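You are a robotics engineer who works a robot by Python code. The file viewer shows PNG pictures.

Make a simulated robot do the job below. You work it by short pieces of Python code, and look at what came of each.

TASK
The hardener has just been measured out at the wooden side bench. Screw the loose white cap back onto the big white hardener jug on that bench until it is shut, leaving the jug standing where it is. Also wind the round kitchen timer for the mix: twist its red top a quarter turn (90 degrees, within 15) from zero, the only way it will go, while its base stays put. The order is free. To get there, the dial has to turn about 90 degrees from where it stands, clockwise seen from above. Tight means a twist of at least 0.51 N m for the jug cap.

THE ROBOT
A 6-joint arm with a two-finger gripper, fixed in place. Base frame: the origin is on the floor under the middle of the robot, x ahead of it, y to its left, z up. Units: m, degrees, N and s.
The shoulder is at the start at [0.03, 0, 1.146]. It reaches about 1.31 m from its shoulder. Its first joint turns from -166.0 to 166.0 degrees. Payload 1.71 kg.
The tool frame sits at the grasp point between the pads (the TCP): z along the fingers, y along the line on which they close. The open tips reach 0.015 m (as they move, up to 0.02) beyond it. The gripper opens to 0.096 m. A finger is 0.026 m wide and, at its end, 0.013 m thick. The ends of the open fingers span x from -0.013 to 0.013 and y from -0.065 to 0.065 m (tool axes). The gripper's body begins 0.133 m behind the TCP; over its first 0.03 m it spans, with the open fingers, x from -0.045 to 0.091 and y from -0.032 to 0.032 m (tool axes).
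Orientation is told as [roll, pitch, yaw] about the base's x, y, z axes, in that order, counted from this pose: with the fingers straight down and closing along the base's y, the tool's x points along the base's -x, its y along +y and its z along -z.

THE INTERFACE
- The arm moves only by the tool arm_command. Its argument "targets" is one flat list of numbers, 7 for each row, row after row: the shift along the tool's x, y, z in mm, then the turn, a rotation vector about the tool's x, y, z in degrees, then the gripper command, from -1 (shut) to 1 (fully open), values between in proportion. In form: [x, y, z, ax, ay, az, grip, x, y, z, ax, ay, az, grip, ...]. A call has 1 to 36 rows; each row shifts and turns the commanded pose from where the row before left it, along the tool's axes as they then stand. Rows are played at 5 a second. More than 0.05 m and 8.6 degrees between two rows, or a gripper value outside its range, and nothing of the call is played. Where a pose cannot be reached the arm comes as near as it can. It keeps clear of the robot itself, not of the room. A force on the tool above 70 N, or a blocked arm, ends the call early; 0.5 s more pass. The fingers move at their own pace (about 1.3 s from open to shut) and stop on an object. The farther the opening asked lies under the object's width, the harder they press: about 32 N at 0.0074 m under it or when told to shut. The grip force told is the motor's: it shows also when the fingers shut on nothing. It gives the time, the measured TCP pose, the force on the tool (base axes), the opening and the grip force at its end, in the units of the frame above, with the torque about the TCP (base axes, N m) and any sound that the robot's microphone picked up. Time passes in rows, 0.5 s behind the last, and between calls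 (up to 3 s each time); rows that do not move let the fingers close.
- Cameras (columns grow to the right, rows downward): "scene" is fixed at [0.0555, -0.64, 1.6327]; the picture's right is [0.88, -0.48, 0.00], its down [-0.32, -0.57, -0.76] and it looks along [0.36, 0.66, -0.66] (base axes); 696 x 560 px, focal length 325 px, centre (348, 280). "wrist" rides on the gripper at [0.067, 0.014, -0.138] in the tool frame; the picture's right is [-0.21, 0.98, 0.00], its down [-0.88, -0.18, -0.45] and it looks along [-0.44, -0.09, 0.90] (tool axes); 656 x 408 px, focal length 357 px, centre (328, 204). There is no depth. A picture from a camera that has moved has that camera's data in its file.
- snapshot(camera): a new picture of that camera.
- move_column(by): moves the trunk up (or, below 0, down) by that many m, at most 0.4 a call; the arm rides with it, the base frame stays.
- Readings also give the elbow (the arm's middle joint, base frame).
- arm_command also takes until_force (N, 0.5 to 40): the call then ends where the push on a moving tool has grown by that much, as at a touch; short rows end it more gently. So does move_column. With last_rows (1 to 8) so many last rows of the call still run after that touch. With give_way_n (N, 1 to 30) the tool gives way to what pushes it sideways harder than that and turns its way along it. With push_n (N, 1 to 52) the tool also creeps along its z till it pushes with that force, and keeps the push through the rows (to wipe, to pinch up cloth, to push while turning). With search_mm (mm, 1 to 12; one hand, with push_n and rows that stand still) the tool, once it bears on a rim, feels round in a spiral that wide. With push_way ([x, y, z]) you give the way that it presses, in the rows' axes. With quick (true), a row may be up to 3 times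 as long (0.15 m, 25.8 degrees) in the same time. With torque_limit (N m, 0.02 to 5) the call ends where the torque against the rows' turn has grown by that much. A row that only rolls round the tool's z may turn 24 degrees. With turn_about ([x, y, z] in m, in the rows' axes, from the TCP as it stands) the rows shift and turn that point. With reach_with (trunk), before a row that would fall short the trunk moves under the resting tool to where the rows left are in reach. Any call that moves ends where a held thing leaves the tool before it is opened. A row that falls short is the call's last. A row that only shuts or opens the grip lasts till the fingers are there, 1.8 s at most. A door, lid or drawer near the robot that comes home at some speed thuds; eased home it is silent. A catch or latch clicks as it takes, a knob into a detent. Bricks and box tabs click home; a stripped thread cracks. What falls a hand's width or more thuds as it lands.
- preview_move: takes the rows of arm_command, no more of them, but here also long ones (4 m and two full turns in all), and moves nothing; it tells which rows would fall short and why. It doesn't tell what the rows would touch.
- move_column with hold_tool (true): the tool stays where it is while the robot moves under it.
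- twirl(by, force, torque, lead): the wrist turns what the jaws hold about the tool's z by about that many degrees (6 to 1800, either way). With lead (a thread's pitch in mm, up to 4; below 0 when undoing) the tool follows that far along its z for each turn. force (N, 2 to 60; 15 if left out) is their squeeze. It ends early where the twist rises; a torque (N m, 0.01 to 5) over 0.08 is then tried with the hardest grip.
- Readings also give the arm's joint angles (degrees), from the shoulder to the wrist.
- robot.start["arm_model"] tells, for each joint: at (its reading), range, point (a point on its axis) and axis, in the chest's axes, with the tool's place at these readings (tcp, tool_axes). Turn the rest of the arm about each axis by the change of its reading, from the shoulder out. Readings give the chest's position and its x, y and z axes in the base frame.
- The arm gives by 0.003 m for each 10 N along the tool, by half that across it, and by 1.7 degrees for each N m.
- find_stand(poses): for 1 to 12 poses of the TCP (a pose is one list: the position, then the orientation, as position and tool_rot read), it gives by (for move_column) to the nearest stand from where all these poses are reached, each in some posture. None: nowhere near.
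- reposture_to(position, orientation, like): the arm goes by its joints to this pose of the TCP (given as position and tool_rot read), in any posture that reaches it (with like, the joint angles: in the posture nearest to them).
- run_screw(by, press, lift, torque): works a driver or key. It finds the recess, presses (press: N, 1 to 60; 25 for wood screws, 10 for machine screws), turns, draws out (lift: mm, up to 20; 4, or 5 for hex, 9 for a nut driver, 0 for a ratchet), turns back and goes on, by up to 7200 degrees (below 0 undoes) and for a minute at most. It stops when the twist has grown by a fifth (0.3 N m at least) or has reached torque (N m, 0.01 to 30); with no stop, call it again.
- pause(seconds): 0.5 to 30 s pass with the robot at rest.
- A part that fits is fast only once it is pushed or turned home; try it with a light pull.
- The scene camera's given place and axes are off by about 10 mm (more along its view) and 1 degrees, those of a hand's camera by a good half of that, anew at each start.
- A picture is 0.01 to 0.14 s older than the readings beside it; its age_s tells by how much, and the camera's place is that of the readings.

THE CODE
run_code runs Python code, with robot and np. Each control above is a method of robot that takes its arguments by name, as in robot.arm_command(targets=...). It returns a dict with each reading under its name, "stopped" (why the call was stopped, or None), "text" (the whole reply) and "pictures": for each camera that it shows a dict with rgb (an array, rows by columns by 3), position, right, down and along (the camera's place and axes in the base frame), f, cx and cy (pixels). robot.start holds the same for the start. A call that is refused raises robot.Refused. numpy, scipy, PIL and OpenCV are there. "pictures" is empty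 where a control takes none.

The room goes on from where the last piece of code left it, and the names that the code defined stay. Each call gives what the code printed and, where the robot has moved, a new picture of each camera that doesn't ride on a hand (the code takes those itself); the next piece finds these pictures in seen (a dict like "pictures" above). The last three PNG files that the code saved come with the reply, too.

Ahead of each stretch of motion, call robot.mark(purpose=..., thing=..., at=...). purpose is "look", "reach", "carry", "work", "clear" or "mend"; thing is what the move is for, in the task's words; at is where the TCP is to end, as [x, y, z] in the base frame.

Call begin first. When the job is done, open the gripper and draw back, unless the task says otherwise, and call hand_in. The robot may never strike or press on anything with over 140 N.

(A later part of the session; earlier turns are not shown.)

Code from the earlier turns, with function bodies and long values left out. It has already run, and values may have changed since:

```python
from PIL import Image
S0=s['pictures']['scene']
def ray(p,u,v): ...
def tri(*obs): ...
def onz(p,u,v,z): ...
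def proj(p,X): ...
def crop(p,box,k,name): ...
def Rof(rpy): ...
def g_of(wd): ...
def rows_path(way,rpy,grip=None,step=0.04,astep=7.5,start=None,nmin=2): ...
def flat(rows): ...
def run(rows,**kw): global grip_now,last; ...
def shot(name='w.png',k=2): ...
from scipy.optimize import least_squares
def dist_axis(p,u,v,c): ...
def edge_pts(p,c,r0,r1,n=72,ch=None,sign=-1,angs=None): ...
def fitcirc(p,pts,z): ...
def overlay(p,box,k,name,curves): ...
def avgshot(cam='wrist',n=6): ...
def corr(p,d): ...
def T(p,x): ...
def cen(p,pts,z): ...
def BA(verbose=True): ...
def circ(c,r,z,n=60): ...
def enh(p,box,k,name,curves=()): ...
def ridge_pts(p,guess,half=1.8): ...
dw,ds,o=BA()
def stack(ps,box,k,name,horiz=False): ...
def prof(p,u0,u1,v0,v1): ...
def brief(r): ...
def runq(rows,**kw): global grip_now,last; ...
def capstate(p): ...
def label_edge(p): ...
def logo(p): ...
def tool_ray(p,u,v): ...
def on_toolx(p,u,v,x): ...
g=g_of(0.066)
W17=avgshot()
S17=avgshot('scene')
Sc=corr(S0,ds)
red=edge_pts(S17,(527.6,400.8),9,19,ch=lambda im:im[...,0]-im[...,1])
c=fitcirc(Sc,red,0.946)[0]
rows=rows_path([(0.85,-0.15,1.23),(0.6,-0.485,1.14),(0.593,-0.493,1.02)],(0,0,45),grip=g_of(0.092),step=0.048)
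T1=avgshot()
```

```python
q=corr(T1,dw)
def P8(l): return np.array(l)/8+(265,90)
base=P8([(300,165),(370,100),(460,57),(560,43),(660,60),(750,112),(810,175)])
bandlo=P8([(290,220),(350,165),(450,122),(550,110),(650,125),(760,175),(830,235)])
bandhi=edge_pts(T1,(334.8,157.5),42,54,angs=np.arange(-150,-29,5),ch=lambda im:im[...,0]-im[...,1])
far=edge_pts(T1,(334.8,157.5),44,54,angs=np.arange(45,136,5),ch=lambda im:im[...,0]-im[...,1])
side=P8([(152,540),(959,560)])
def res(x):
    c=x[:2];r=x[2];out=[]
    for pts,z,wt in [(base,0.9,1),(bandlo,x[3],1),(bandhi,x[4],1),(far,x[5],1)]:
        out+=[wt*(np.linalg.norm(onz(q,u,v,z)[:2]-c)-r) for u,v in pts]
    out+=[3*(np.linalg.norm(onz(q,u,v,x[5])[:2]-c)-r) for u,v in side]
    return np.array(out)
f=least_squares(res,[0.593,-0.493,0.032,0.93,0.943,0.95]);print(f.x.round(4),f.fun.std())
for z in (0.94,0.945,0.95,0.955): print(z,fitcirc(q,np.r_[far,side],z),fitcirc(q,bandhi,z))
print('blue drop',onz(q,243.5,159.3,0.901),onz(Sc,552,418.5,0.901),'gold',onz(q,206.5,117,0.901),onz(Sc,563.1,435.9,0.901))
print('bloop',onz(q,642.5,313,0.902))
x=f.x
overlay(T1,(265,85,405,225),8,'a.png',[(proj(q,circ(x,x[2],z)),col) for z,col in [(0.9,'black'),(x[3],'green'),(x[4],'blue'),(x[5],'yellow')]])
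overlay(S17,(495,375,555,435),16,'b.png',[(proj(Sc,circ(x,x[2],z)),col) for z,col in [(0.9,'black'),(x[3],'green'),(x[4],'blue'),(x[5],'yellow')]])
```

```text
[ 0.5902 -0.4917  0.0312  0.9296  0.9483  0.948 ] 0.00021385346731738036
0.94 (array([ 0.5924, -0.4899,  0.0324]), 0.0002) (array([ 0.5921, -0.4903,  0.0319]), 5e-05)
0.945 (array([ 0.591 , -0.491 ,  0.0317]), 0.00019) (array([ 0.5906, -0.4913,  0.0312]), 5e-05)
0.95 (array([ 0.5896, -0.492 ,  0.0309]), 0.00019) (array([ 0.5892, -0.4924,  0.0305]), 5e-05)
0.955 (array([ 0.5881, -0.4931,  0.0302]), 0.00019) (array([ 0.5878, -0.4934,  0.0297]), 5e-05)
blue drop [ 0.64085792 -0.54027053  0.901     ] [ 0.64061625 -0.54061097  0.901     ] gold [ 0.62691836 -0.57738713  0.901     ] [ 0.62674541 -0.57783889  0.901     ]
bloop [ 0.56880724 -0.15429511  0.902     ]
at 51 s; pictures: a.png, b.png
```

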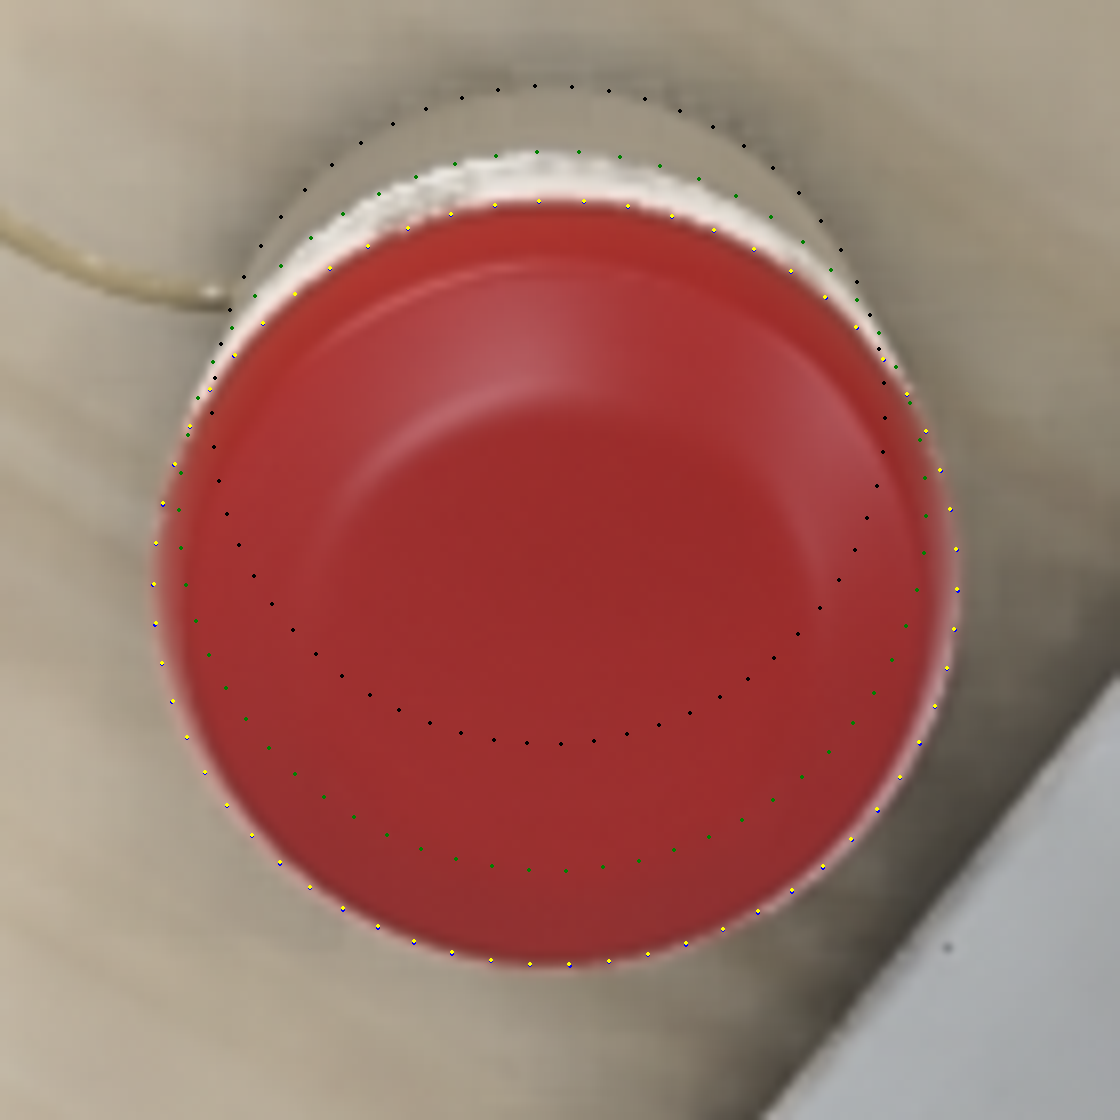

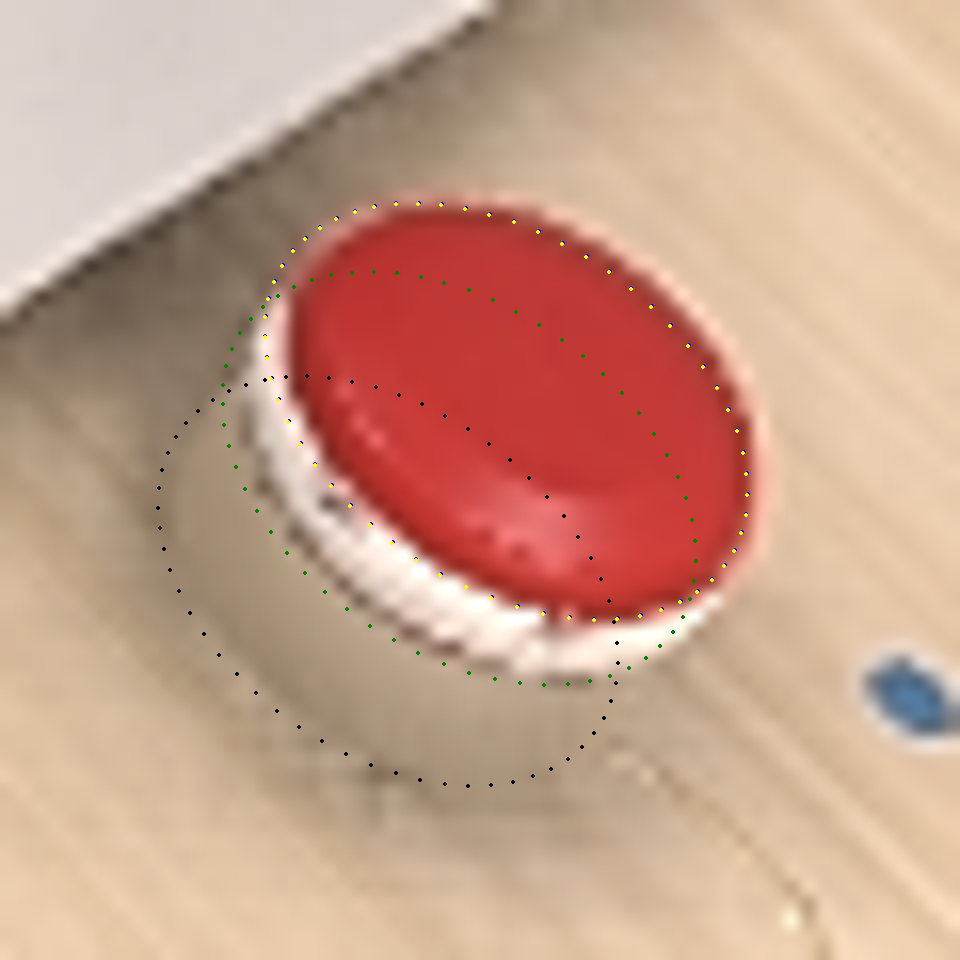

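```python
robot.mark(purpose='reach',thing='kitchen timer',at=[0.589,-0.4925,0.956])
r=run(rows_path([(0.589,-0.4925,1.0),(0.589,-0.4925,0.978)],(0,0,45),grip=g_of(0.085),step=0.02))
T2=avgshot();crop(T2,(250,100,410,260),7,'a.png')
q2=corr(T2,dw)
cc=proj(q2,[0.589,-0.4925,0.95])
bh2=edge_pts(T2,cc,50,68,angs=np.arange(-150,-29,5),ch=lambda im:im[...,0]-im[...,1])
far2=edge_pts(T2,cc,48,66,angs=np.arange(45,136,5),ch=lambda im:im[...,0]-im[...,1])
for z in (0.94,0.945,0.95,0.955,0.96): print(z,fitcirc(q,np.r_[bandhi,far],z),fitcirc(q2,np.r_[bh2,far2],z))
ST2=avgshot('scene');crop(ST2,(485,360,575,440),11,'b.png')
```

```text
time_s: 52.6
position: [0.5897, -0.4906, 0.9793]
tool_rot: [0.1, 0.2, 44.7]
wrist_force: [-0.8, -0.7, 0.3]
moment: [0.0, -0.01, -0.04]
gripper_width: 0.0848
finger_force: 0.0
joint angles: [42.3, 35.7, 0.0, 132.6, 0.4, 89.4, -87.1]
elbow: [0.2466, -0.1953, 1.5509]
joints allow a turn about the tool's z of: [250.0, -80.0]
trunk travel left (down, up): [-0.313, 0.077]
chest position: [0.0176, -0.0007, 1.1458]
chest axes: [[0.9999, 0.0, -0.0156], [0.0, 1.0, 0.0001], [0.0156, -0.0001, 0.9999]]
0.94 (array([ 0.5925, -0.49  ,  0.0324]), 0.00015) (array([ 0.5942, -0.4888,  0.0332]), 0.00021)
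0.945 (array([ 0.5911, -0.491 ,  0.0316]), 0.00015) (array([ 0.5922, -0.4901,  0.0323]), 0.0002)
0.95 (array([ 0.5896, -0.4921,  0.0309]), 0.00014) (array([ 0.5903, -0.4913,  0.0313]), 0.0002)
0.955 (array([ 0.5882, -0.4931,  0.0302]), 0.00014) (array([ 0.5884, -0.4925,  0.0304]), 0.00019)
0.96 (array([ 0.5867, -0.4942,  0.0294]), 0.00014) (array([ 0.5865, -0.4937,  0.0295]), 0.00018)
at 53 s; pictures: scene, a.png, b.png
```

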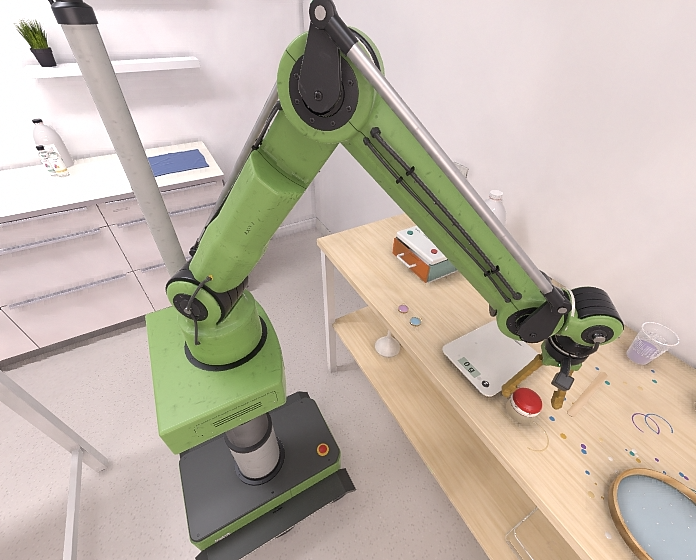

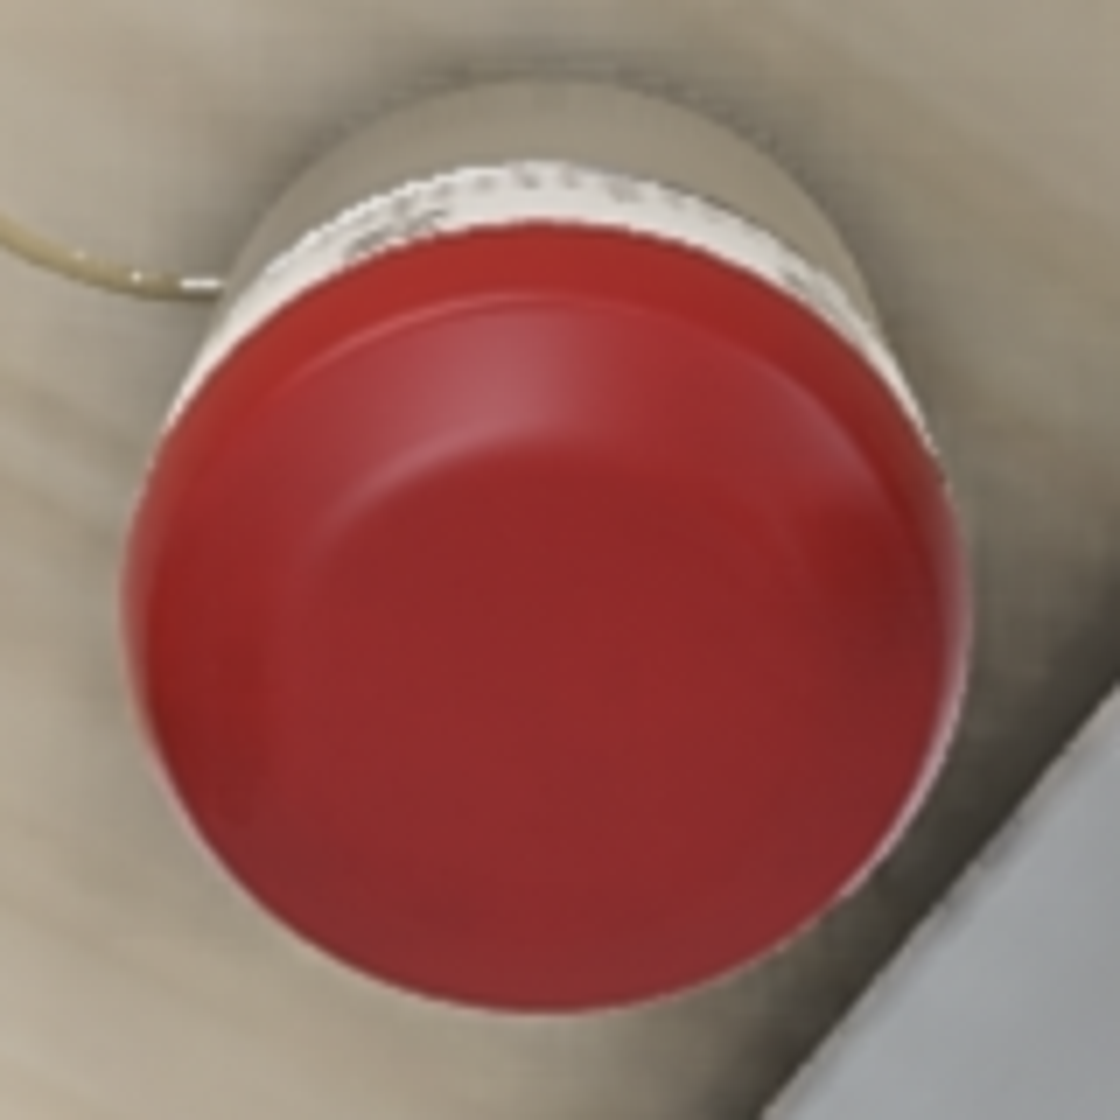

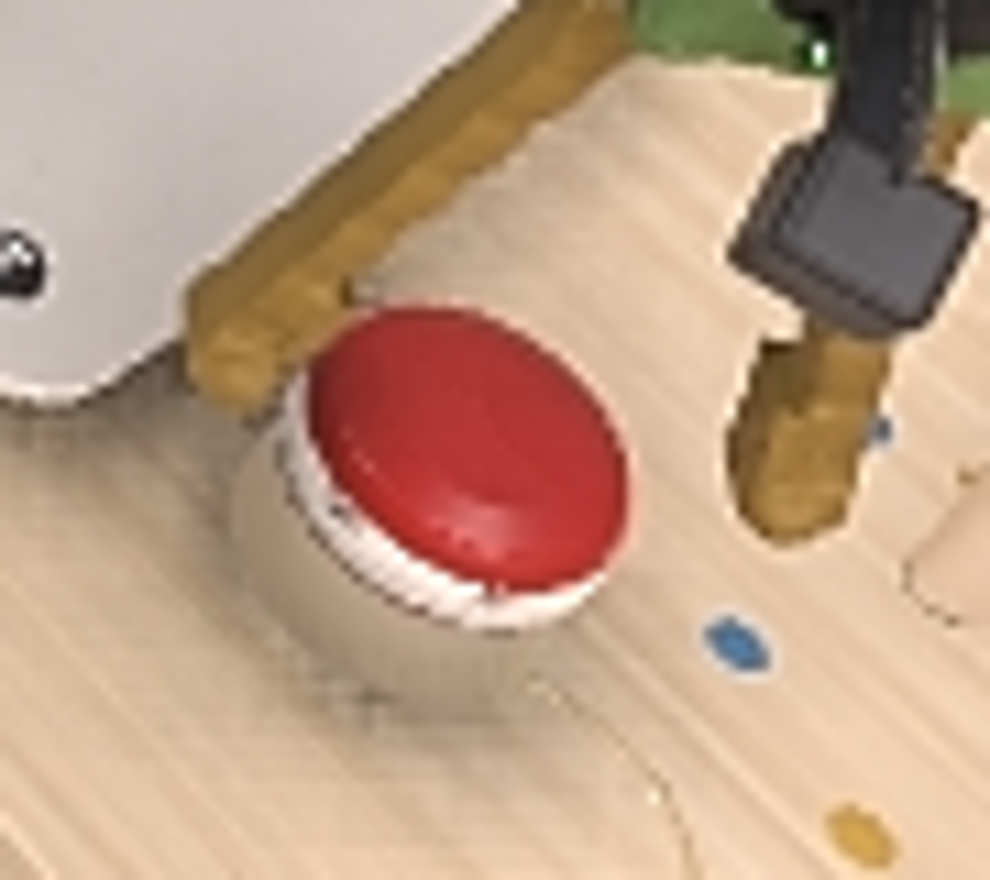

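```python
robot.mark(purpose='reach',thing='red top of the kitchen timer',at=[0.589,-0.4912,0.956])
rows=rows_path([(0.5891,-0.4912,0.956)],(0,0,45),grip=g_of(0.074),step=0.012)+[[0,0,0,0,0,0,-1]]
r=run(rows)
T3=avgshot();crop(T3,(220,100,440,300),6,'a.png')
ST3=avgshot('scene');crop(ST3,(485,360,575,440),11,'b.png')
```

```text
time_s: 54.5
position: [0.5891, -0.4925, 0.9568]
tool_rot: [-0.2, -0.2, 44.7]
wrist_force: [0.3, 0.0, -0.1]
moment: [0.01, 0.03, 0.02]
gripper_width: 0.0617
finger_force: 31.1
joint angles: [42.4, 37.4, 0.0, 134.8, 0.8, 89.1, -87.2]
elbow: [0.2532, -0.2044, 1.5411]
joints allow a turn about the tool's z of: [250.0, -80.0]
trunk travel left (down, up): [-0.313, 0.077]
chest position: [0.0177, -0.0006, 1.1458]
chest axes: [[0.9999, 0.0, -0.0157], [0.0, 1.0, 0.0], [0.0157, 0.0, 0.9999]]
at 55 s; pictures: scene, a.png, b.png
```

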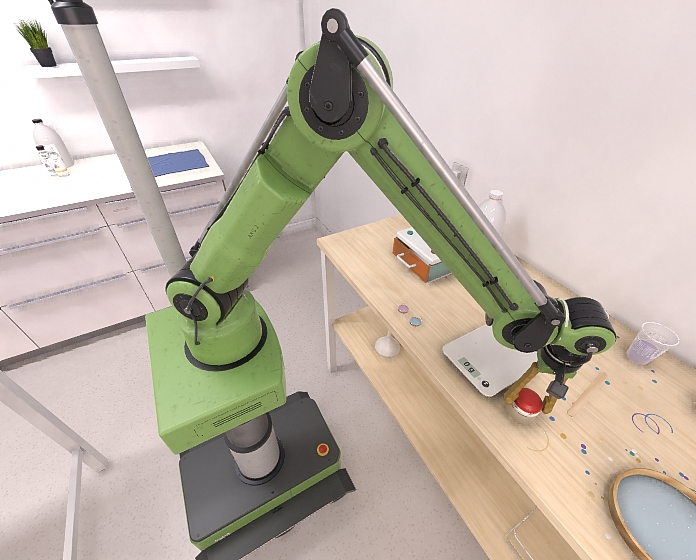

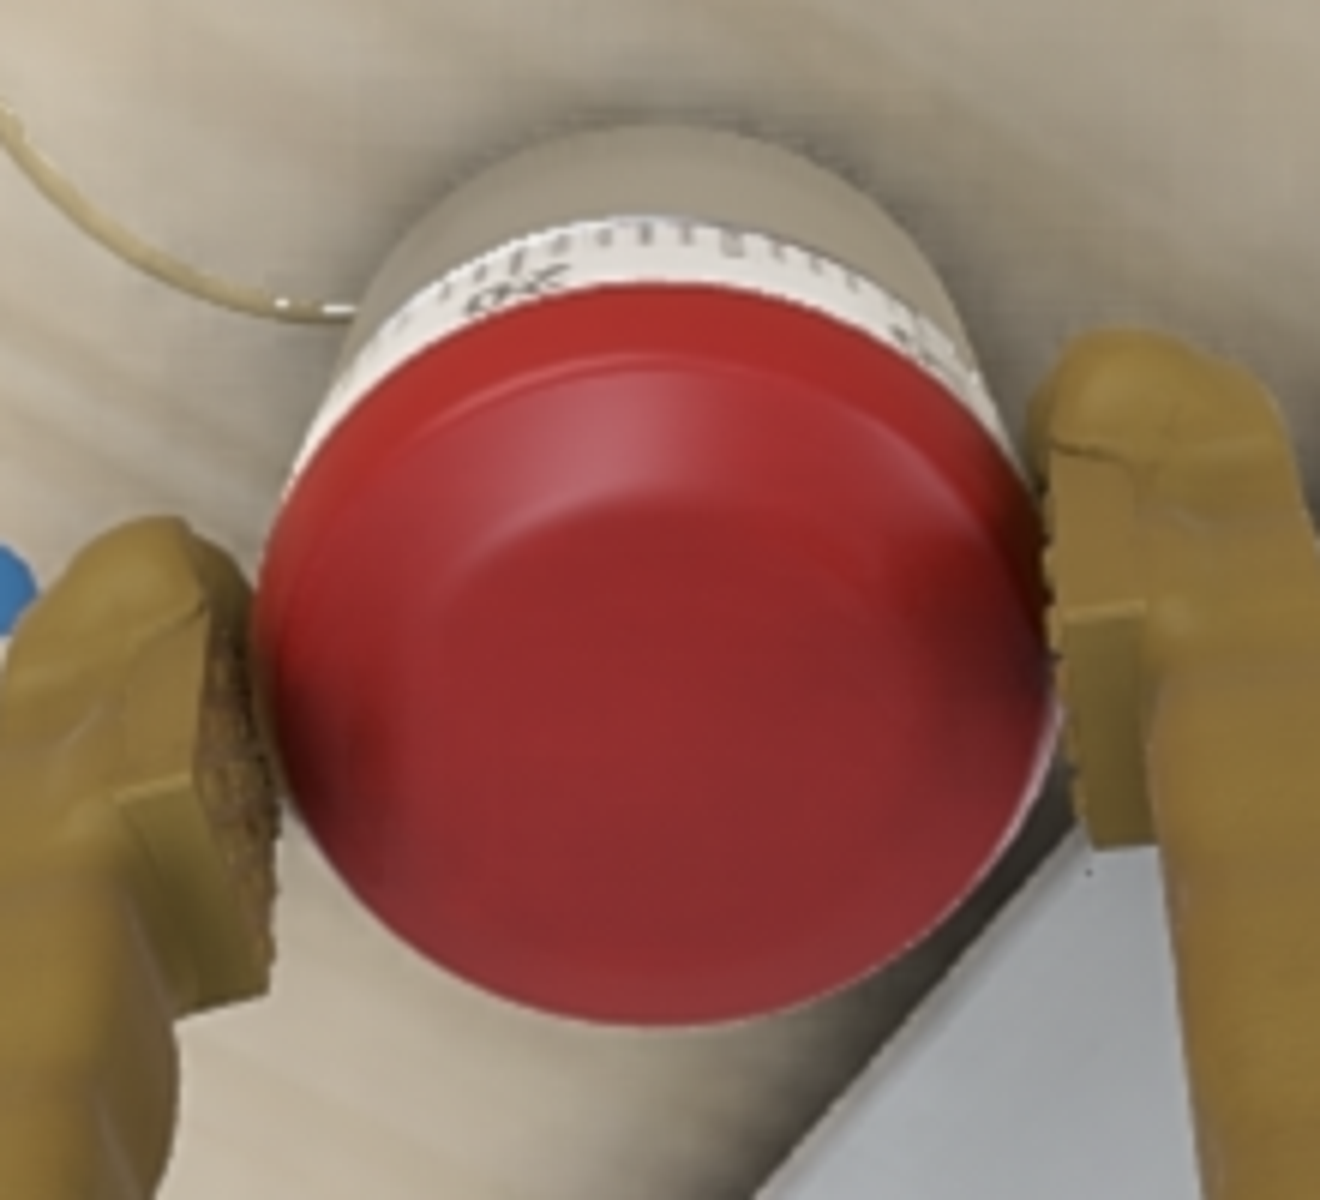

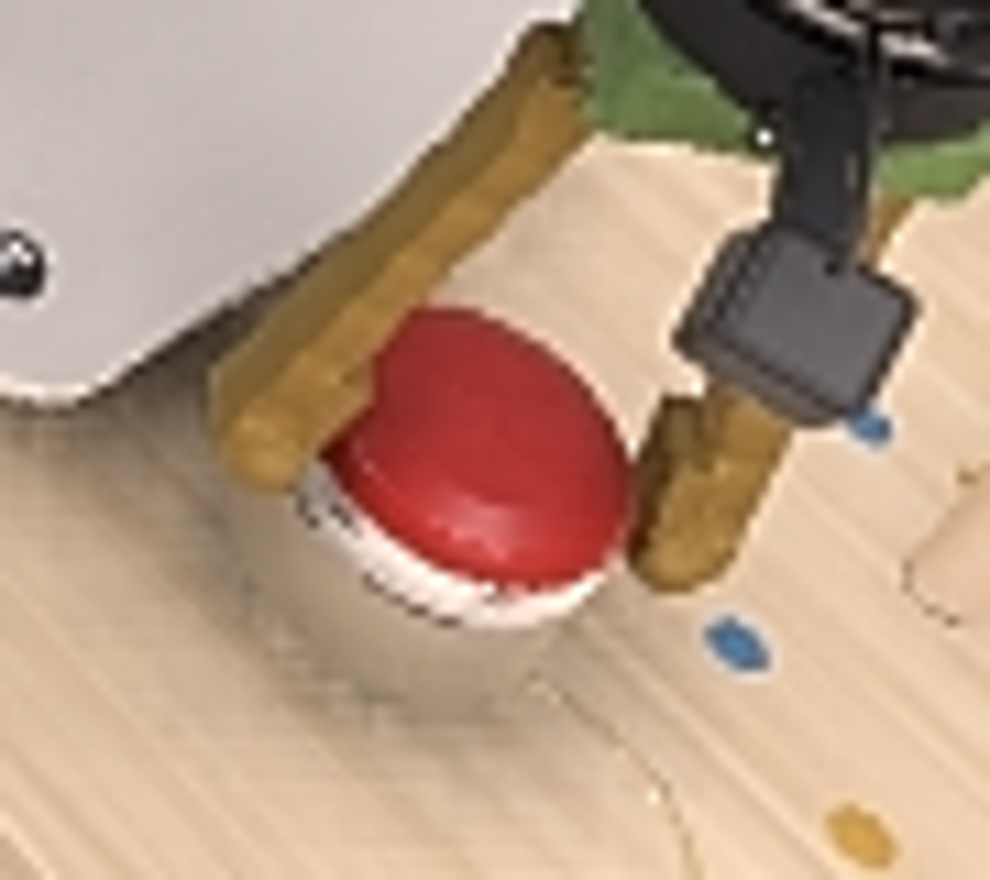

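```python
robot.mark(purpose='work',thing='red top of the kitchen timer',at=[0.589,-0.492,0.956])
angs=[3,6]+[8]*9+[7,3];print(sum(angs))
r=run([[0,0,0,0,0,0,-1]]*3+[[0,0,0,0,0,a,-1] for a in angs],push_n=20,torque_limit=0.6)
T4=avgshot();crop(T4,(220,100,440,300),6,'a.png')
ST4=avgshot('scene');crop(ST4,(485,360,575,440),11,'b.png')
```

```text
91
time_s: 58.1
position: [0.5907, -0.4908, 0.9569]
tool_rot: [0.2, -0.3, -46.0]
wrist_force: [3.3, 7.4, 18.8]
moment: [-0.04, 0.03, 0.07]
gripper_width: 0.0617
finger_force: 31.7
joint angles: [42.3, 37.5, 0.0, 134.9, 0.8, 89.0, 3.7]
elbow: [0.2555, -0.2043, 1.5435]
joints allow a turn about the tool's z of: [160.0, -170.0]
trunk travel left (down, up): [-0.313, 0.077]
chest position: [0.0175, 0.0011, 1.1464]
chest axes: [[0.9999, 0.0, -0.0152], [0.0, 1.0, -0.0008], [0.0152, 0.0008, 0.9999]]
at 58 s; pictures: scene, a.png, b.png
```

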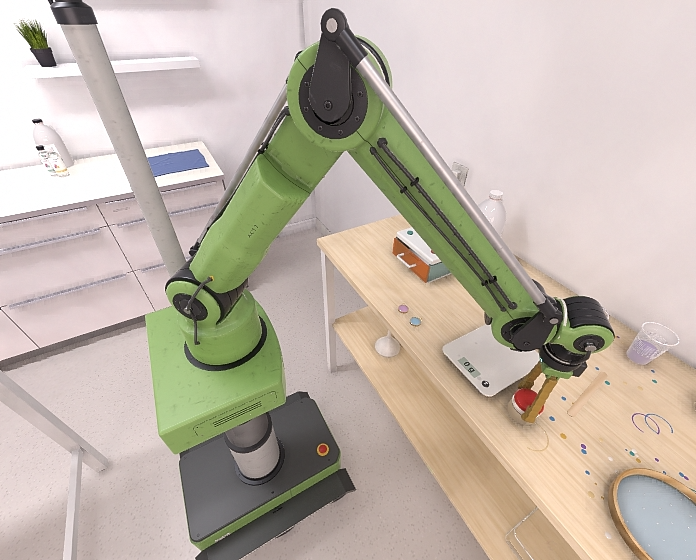

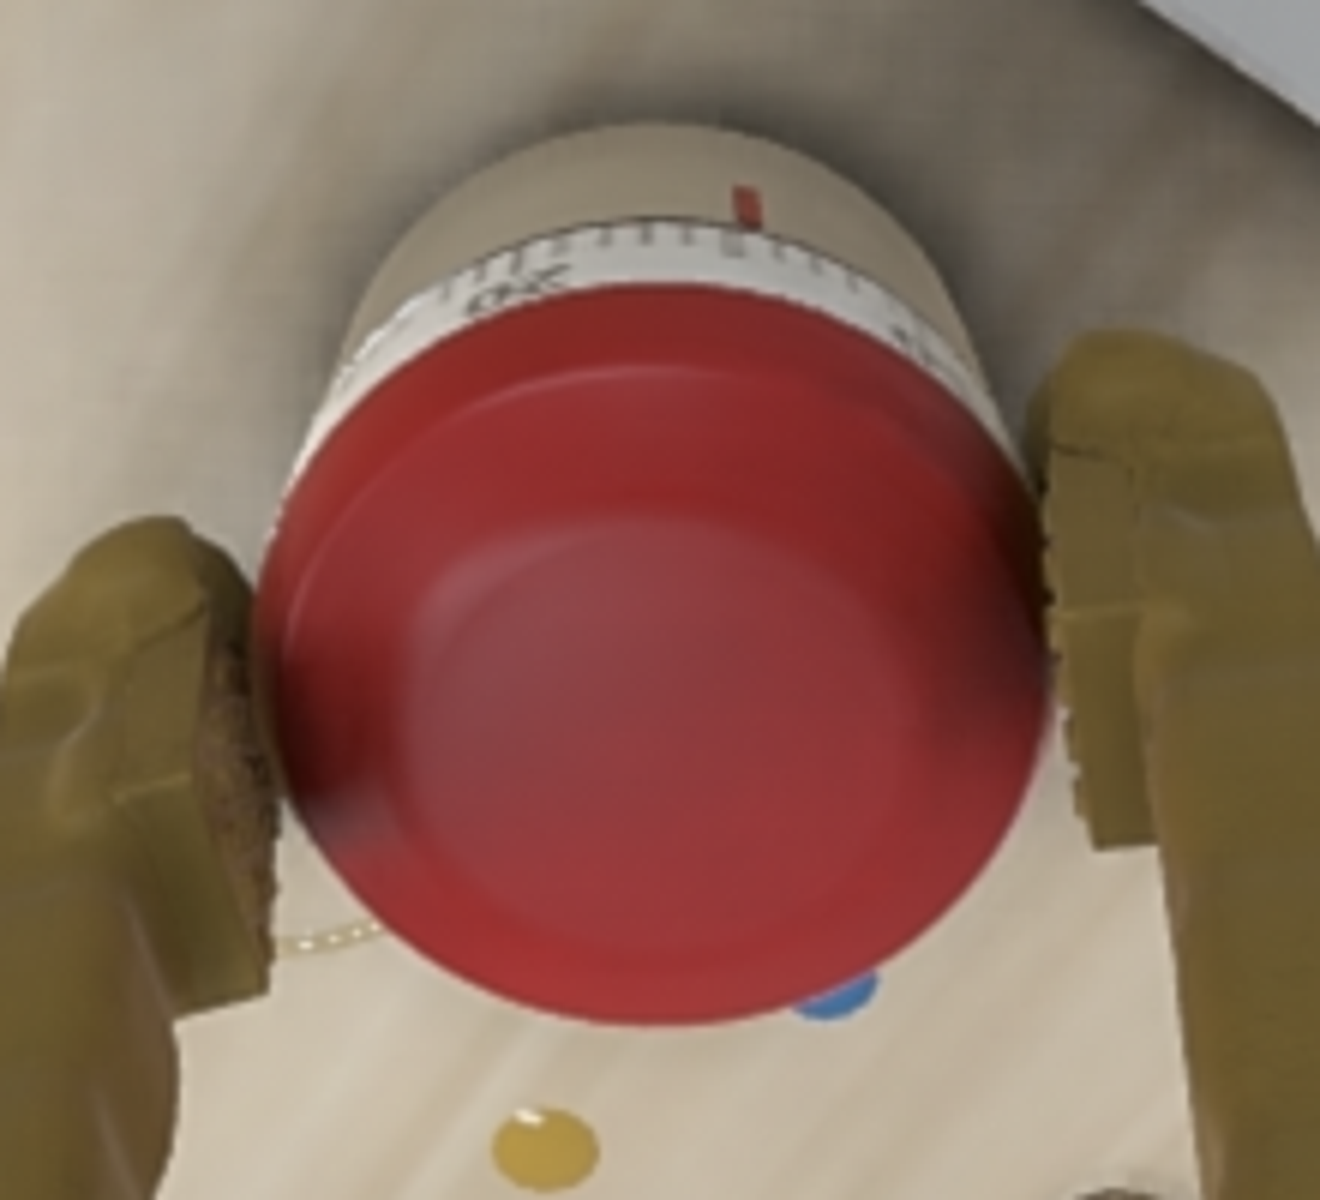

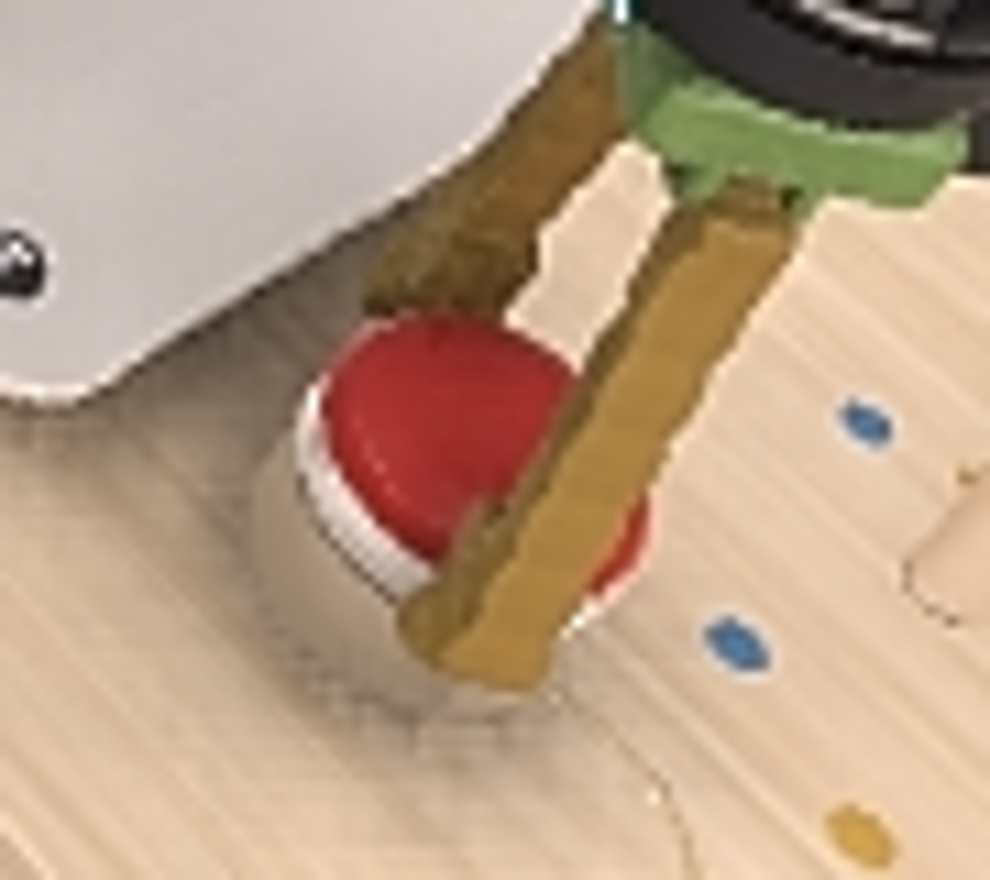

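```python
robot.mark(purpose='clear',thing='kitchen timer',at=[0.575,-0.475,1.06])
g=1.0
rows=[[0.5,1.2,-2.5,0,0,0,-1],[0,0,-3,0,0,0,-1],[0,0,0,0,0,0,g],[0,0,-10,0,0,0,g],[0,0,-24,0,0,0,g],[6,0,-32,0,0,0,g],[10,0,-26,0,0,0,g],[6,0,-11,0,0,0,g]]
r=run(rows)
T5=avgshot();crop(T5,(270,90,400,220),9,'a.png')
ST5=avgshot('scene')
im=np.concatenate([np.array(Image.fromarray(p['rgb']).crop((380,170,696,480)).resize((790,775),Image.BICUBIC)) for p in (S0,ST5)],1);Image.fromarray(im).save('b.png')
red2=edge_pts(ST5,(529,402),9,19,ch=lambda im:im[...,0]-im[...,1]);print(fitcirc(Sc,red,0.955),fitcirc(Sc,red2,0.955))
```

```text
time_s: 60.7
position: [0.5743, -0.4758, 1.0575]
tool_rot: [0.1, -0.4, -46.1]
wrist_force: [-0.6, -1.2, 0.3]
moment: [-0.02, 0.0, 0.0]
gripper_width: 0.096
finger_force: 0.0
joint angles: [42.3, 27.7, 0.0, 125.9, 0.7, 88.9, 3.8]
elbow: [0.2009, -0.1563, 1.5895]
joints allow a turn about the tool's z of: [160.0, -170.0]
trunk travel left (down, up): [-0.313, 0.077]
chest position: [0.0176, -0.0009, 1.1464]
chest axes: [[0.9999, 0.0, -0.0159], [0.0, 1.0, 0.0002], [0.0159, -0.0002, 0.9999]]
(array([ 0.5869, -0.4946,  0.031 ]), 0.00068) (array([ 0.5881, -0.4981,  0.0312]), 0.00551)
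at 61 s; pictures: scene, a.png, b.png
```

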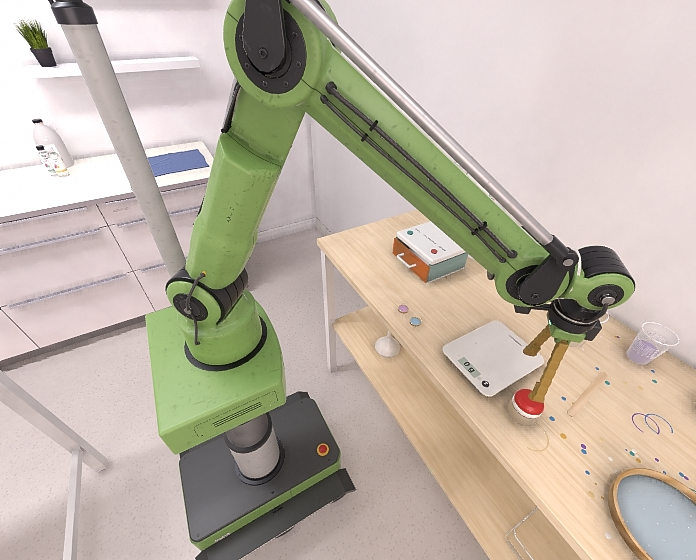

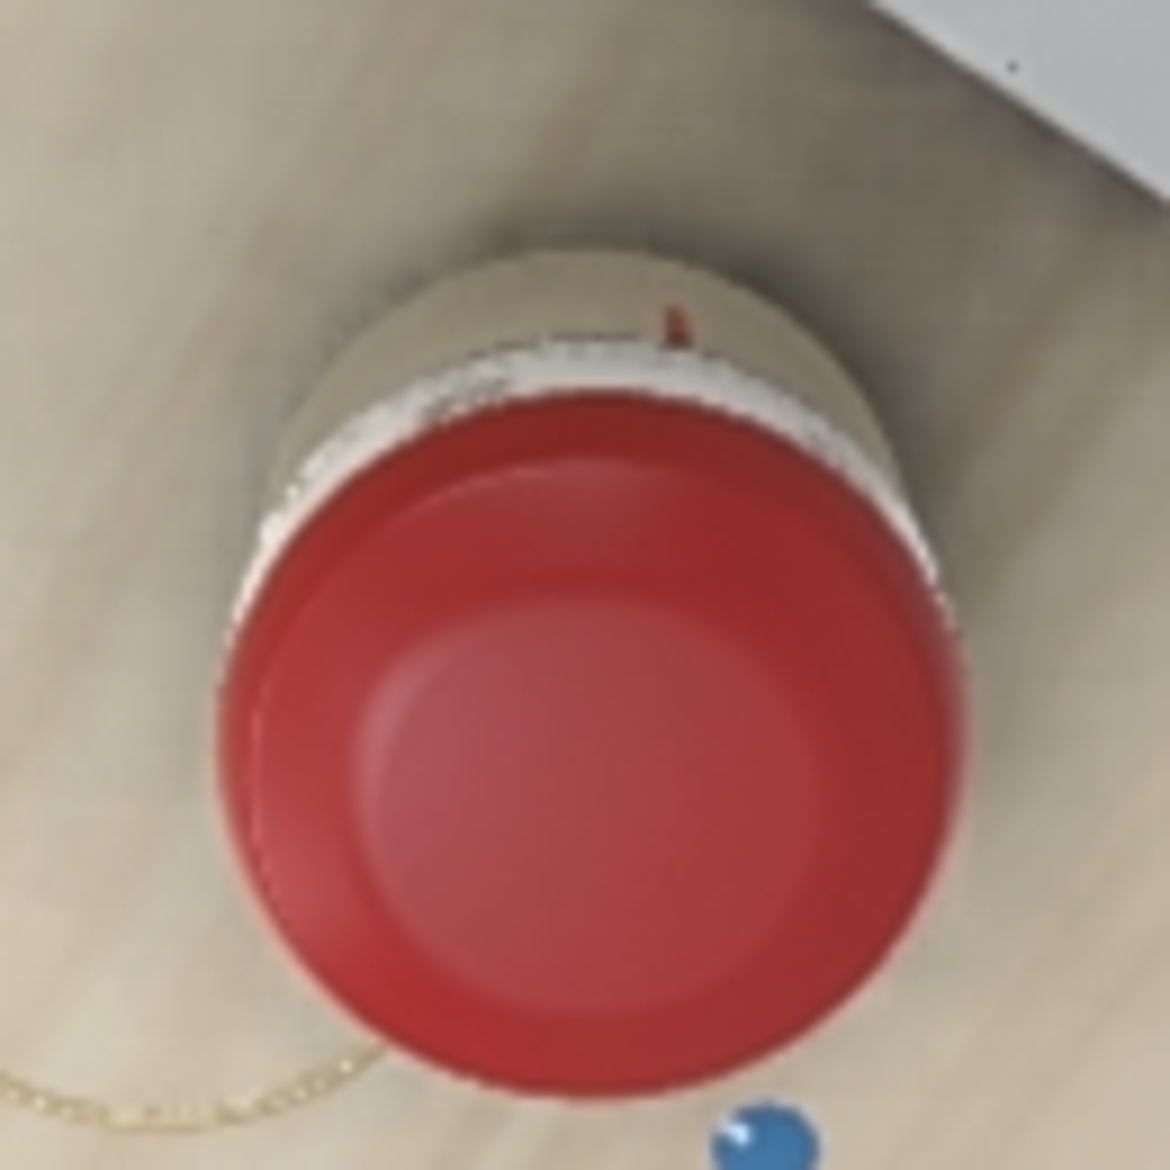

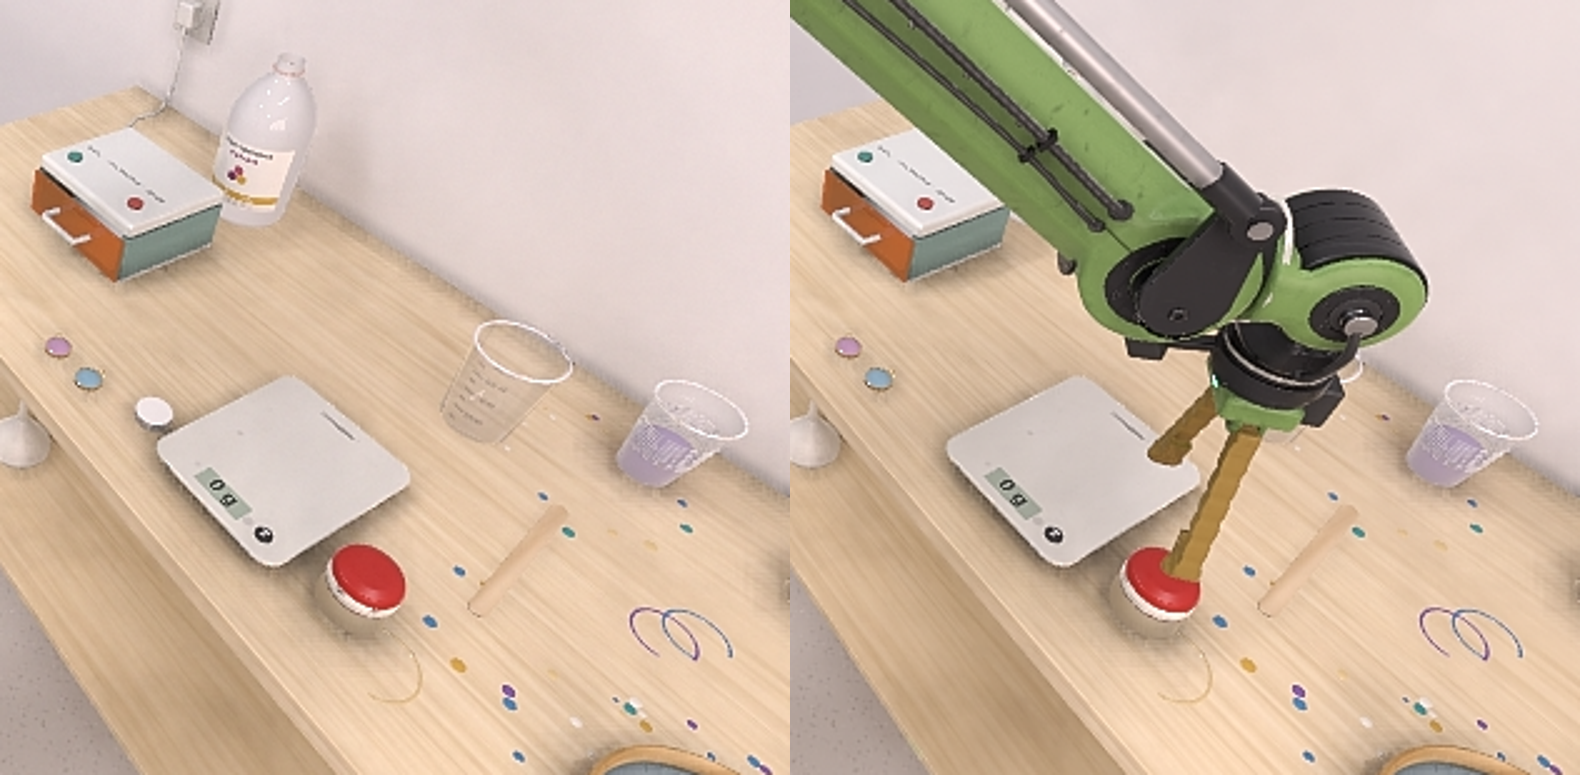

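Request:
hand_in()

```text
Handed in.
```

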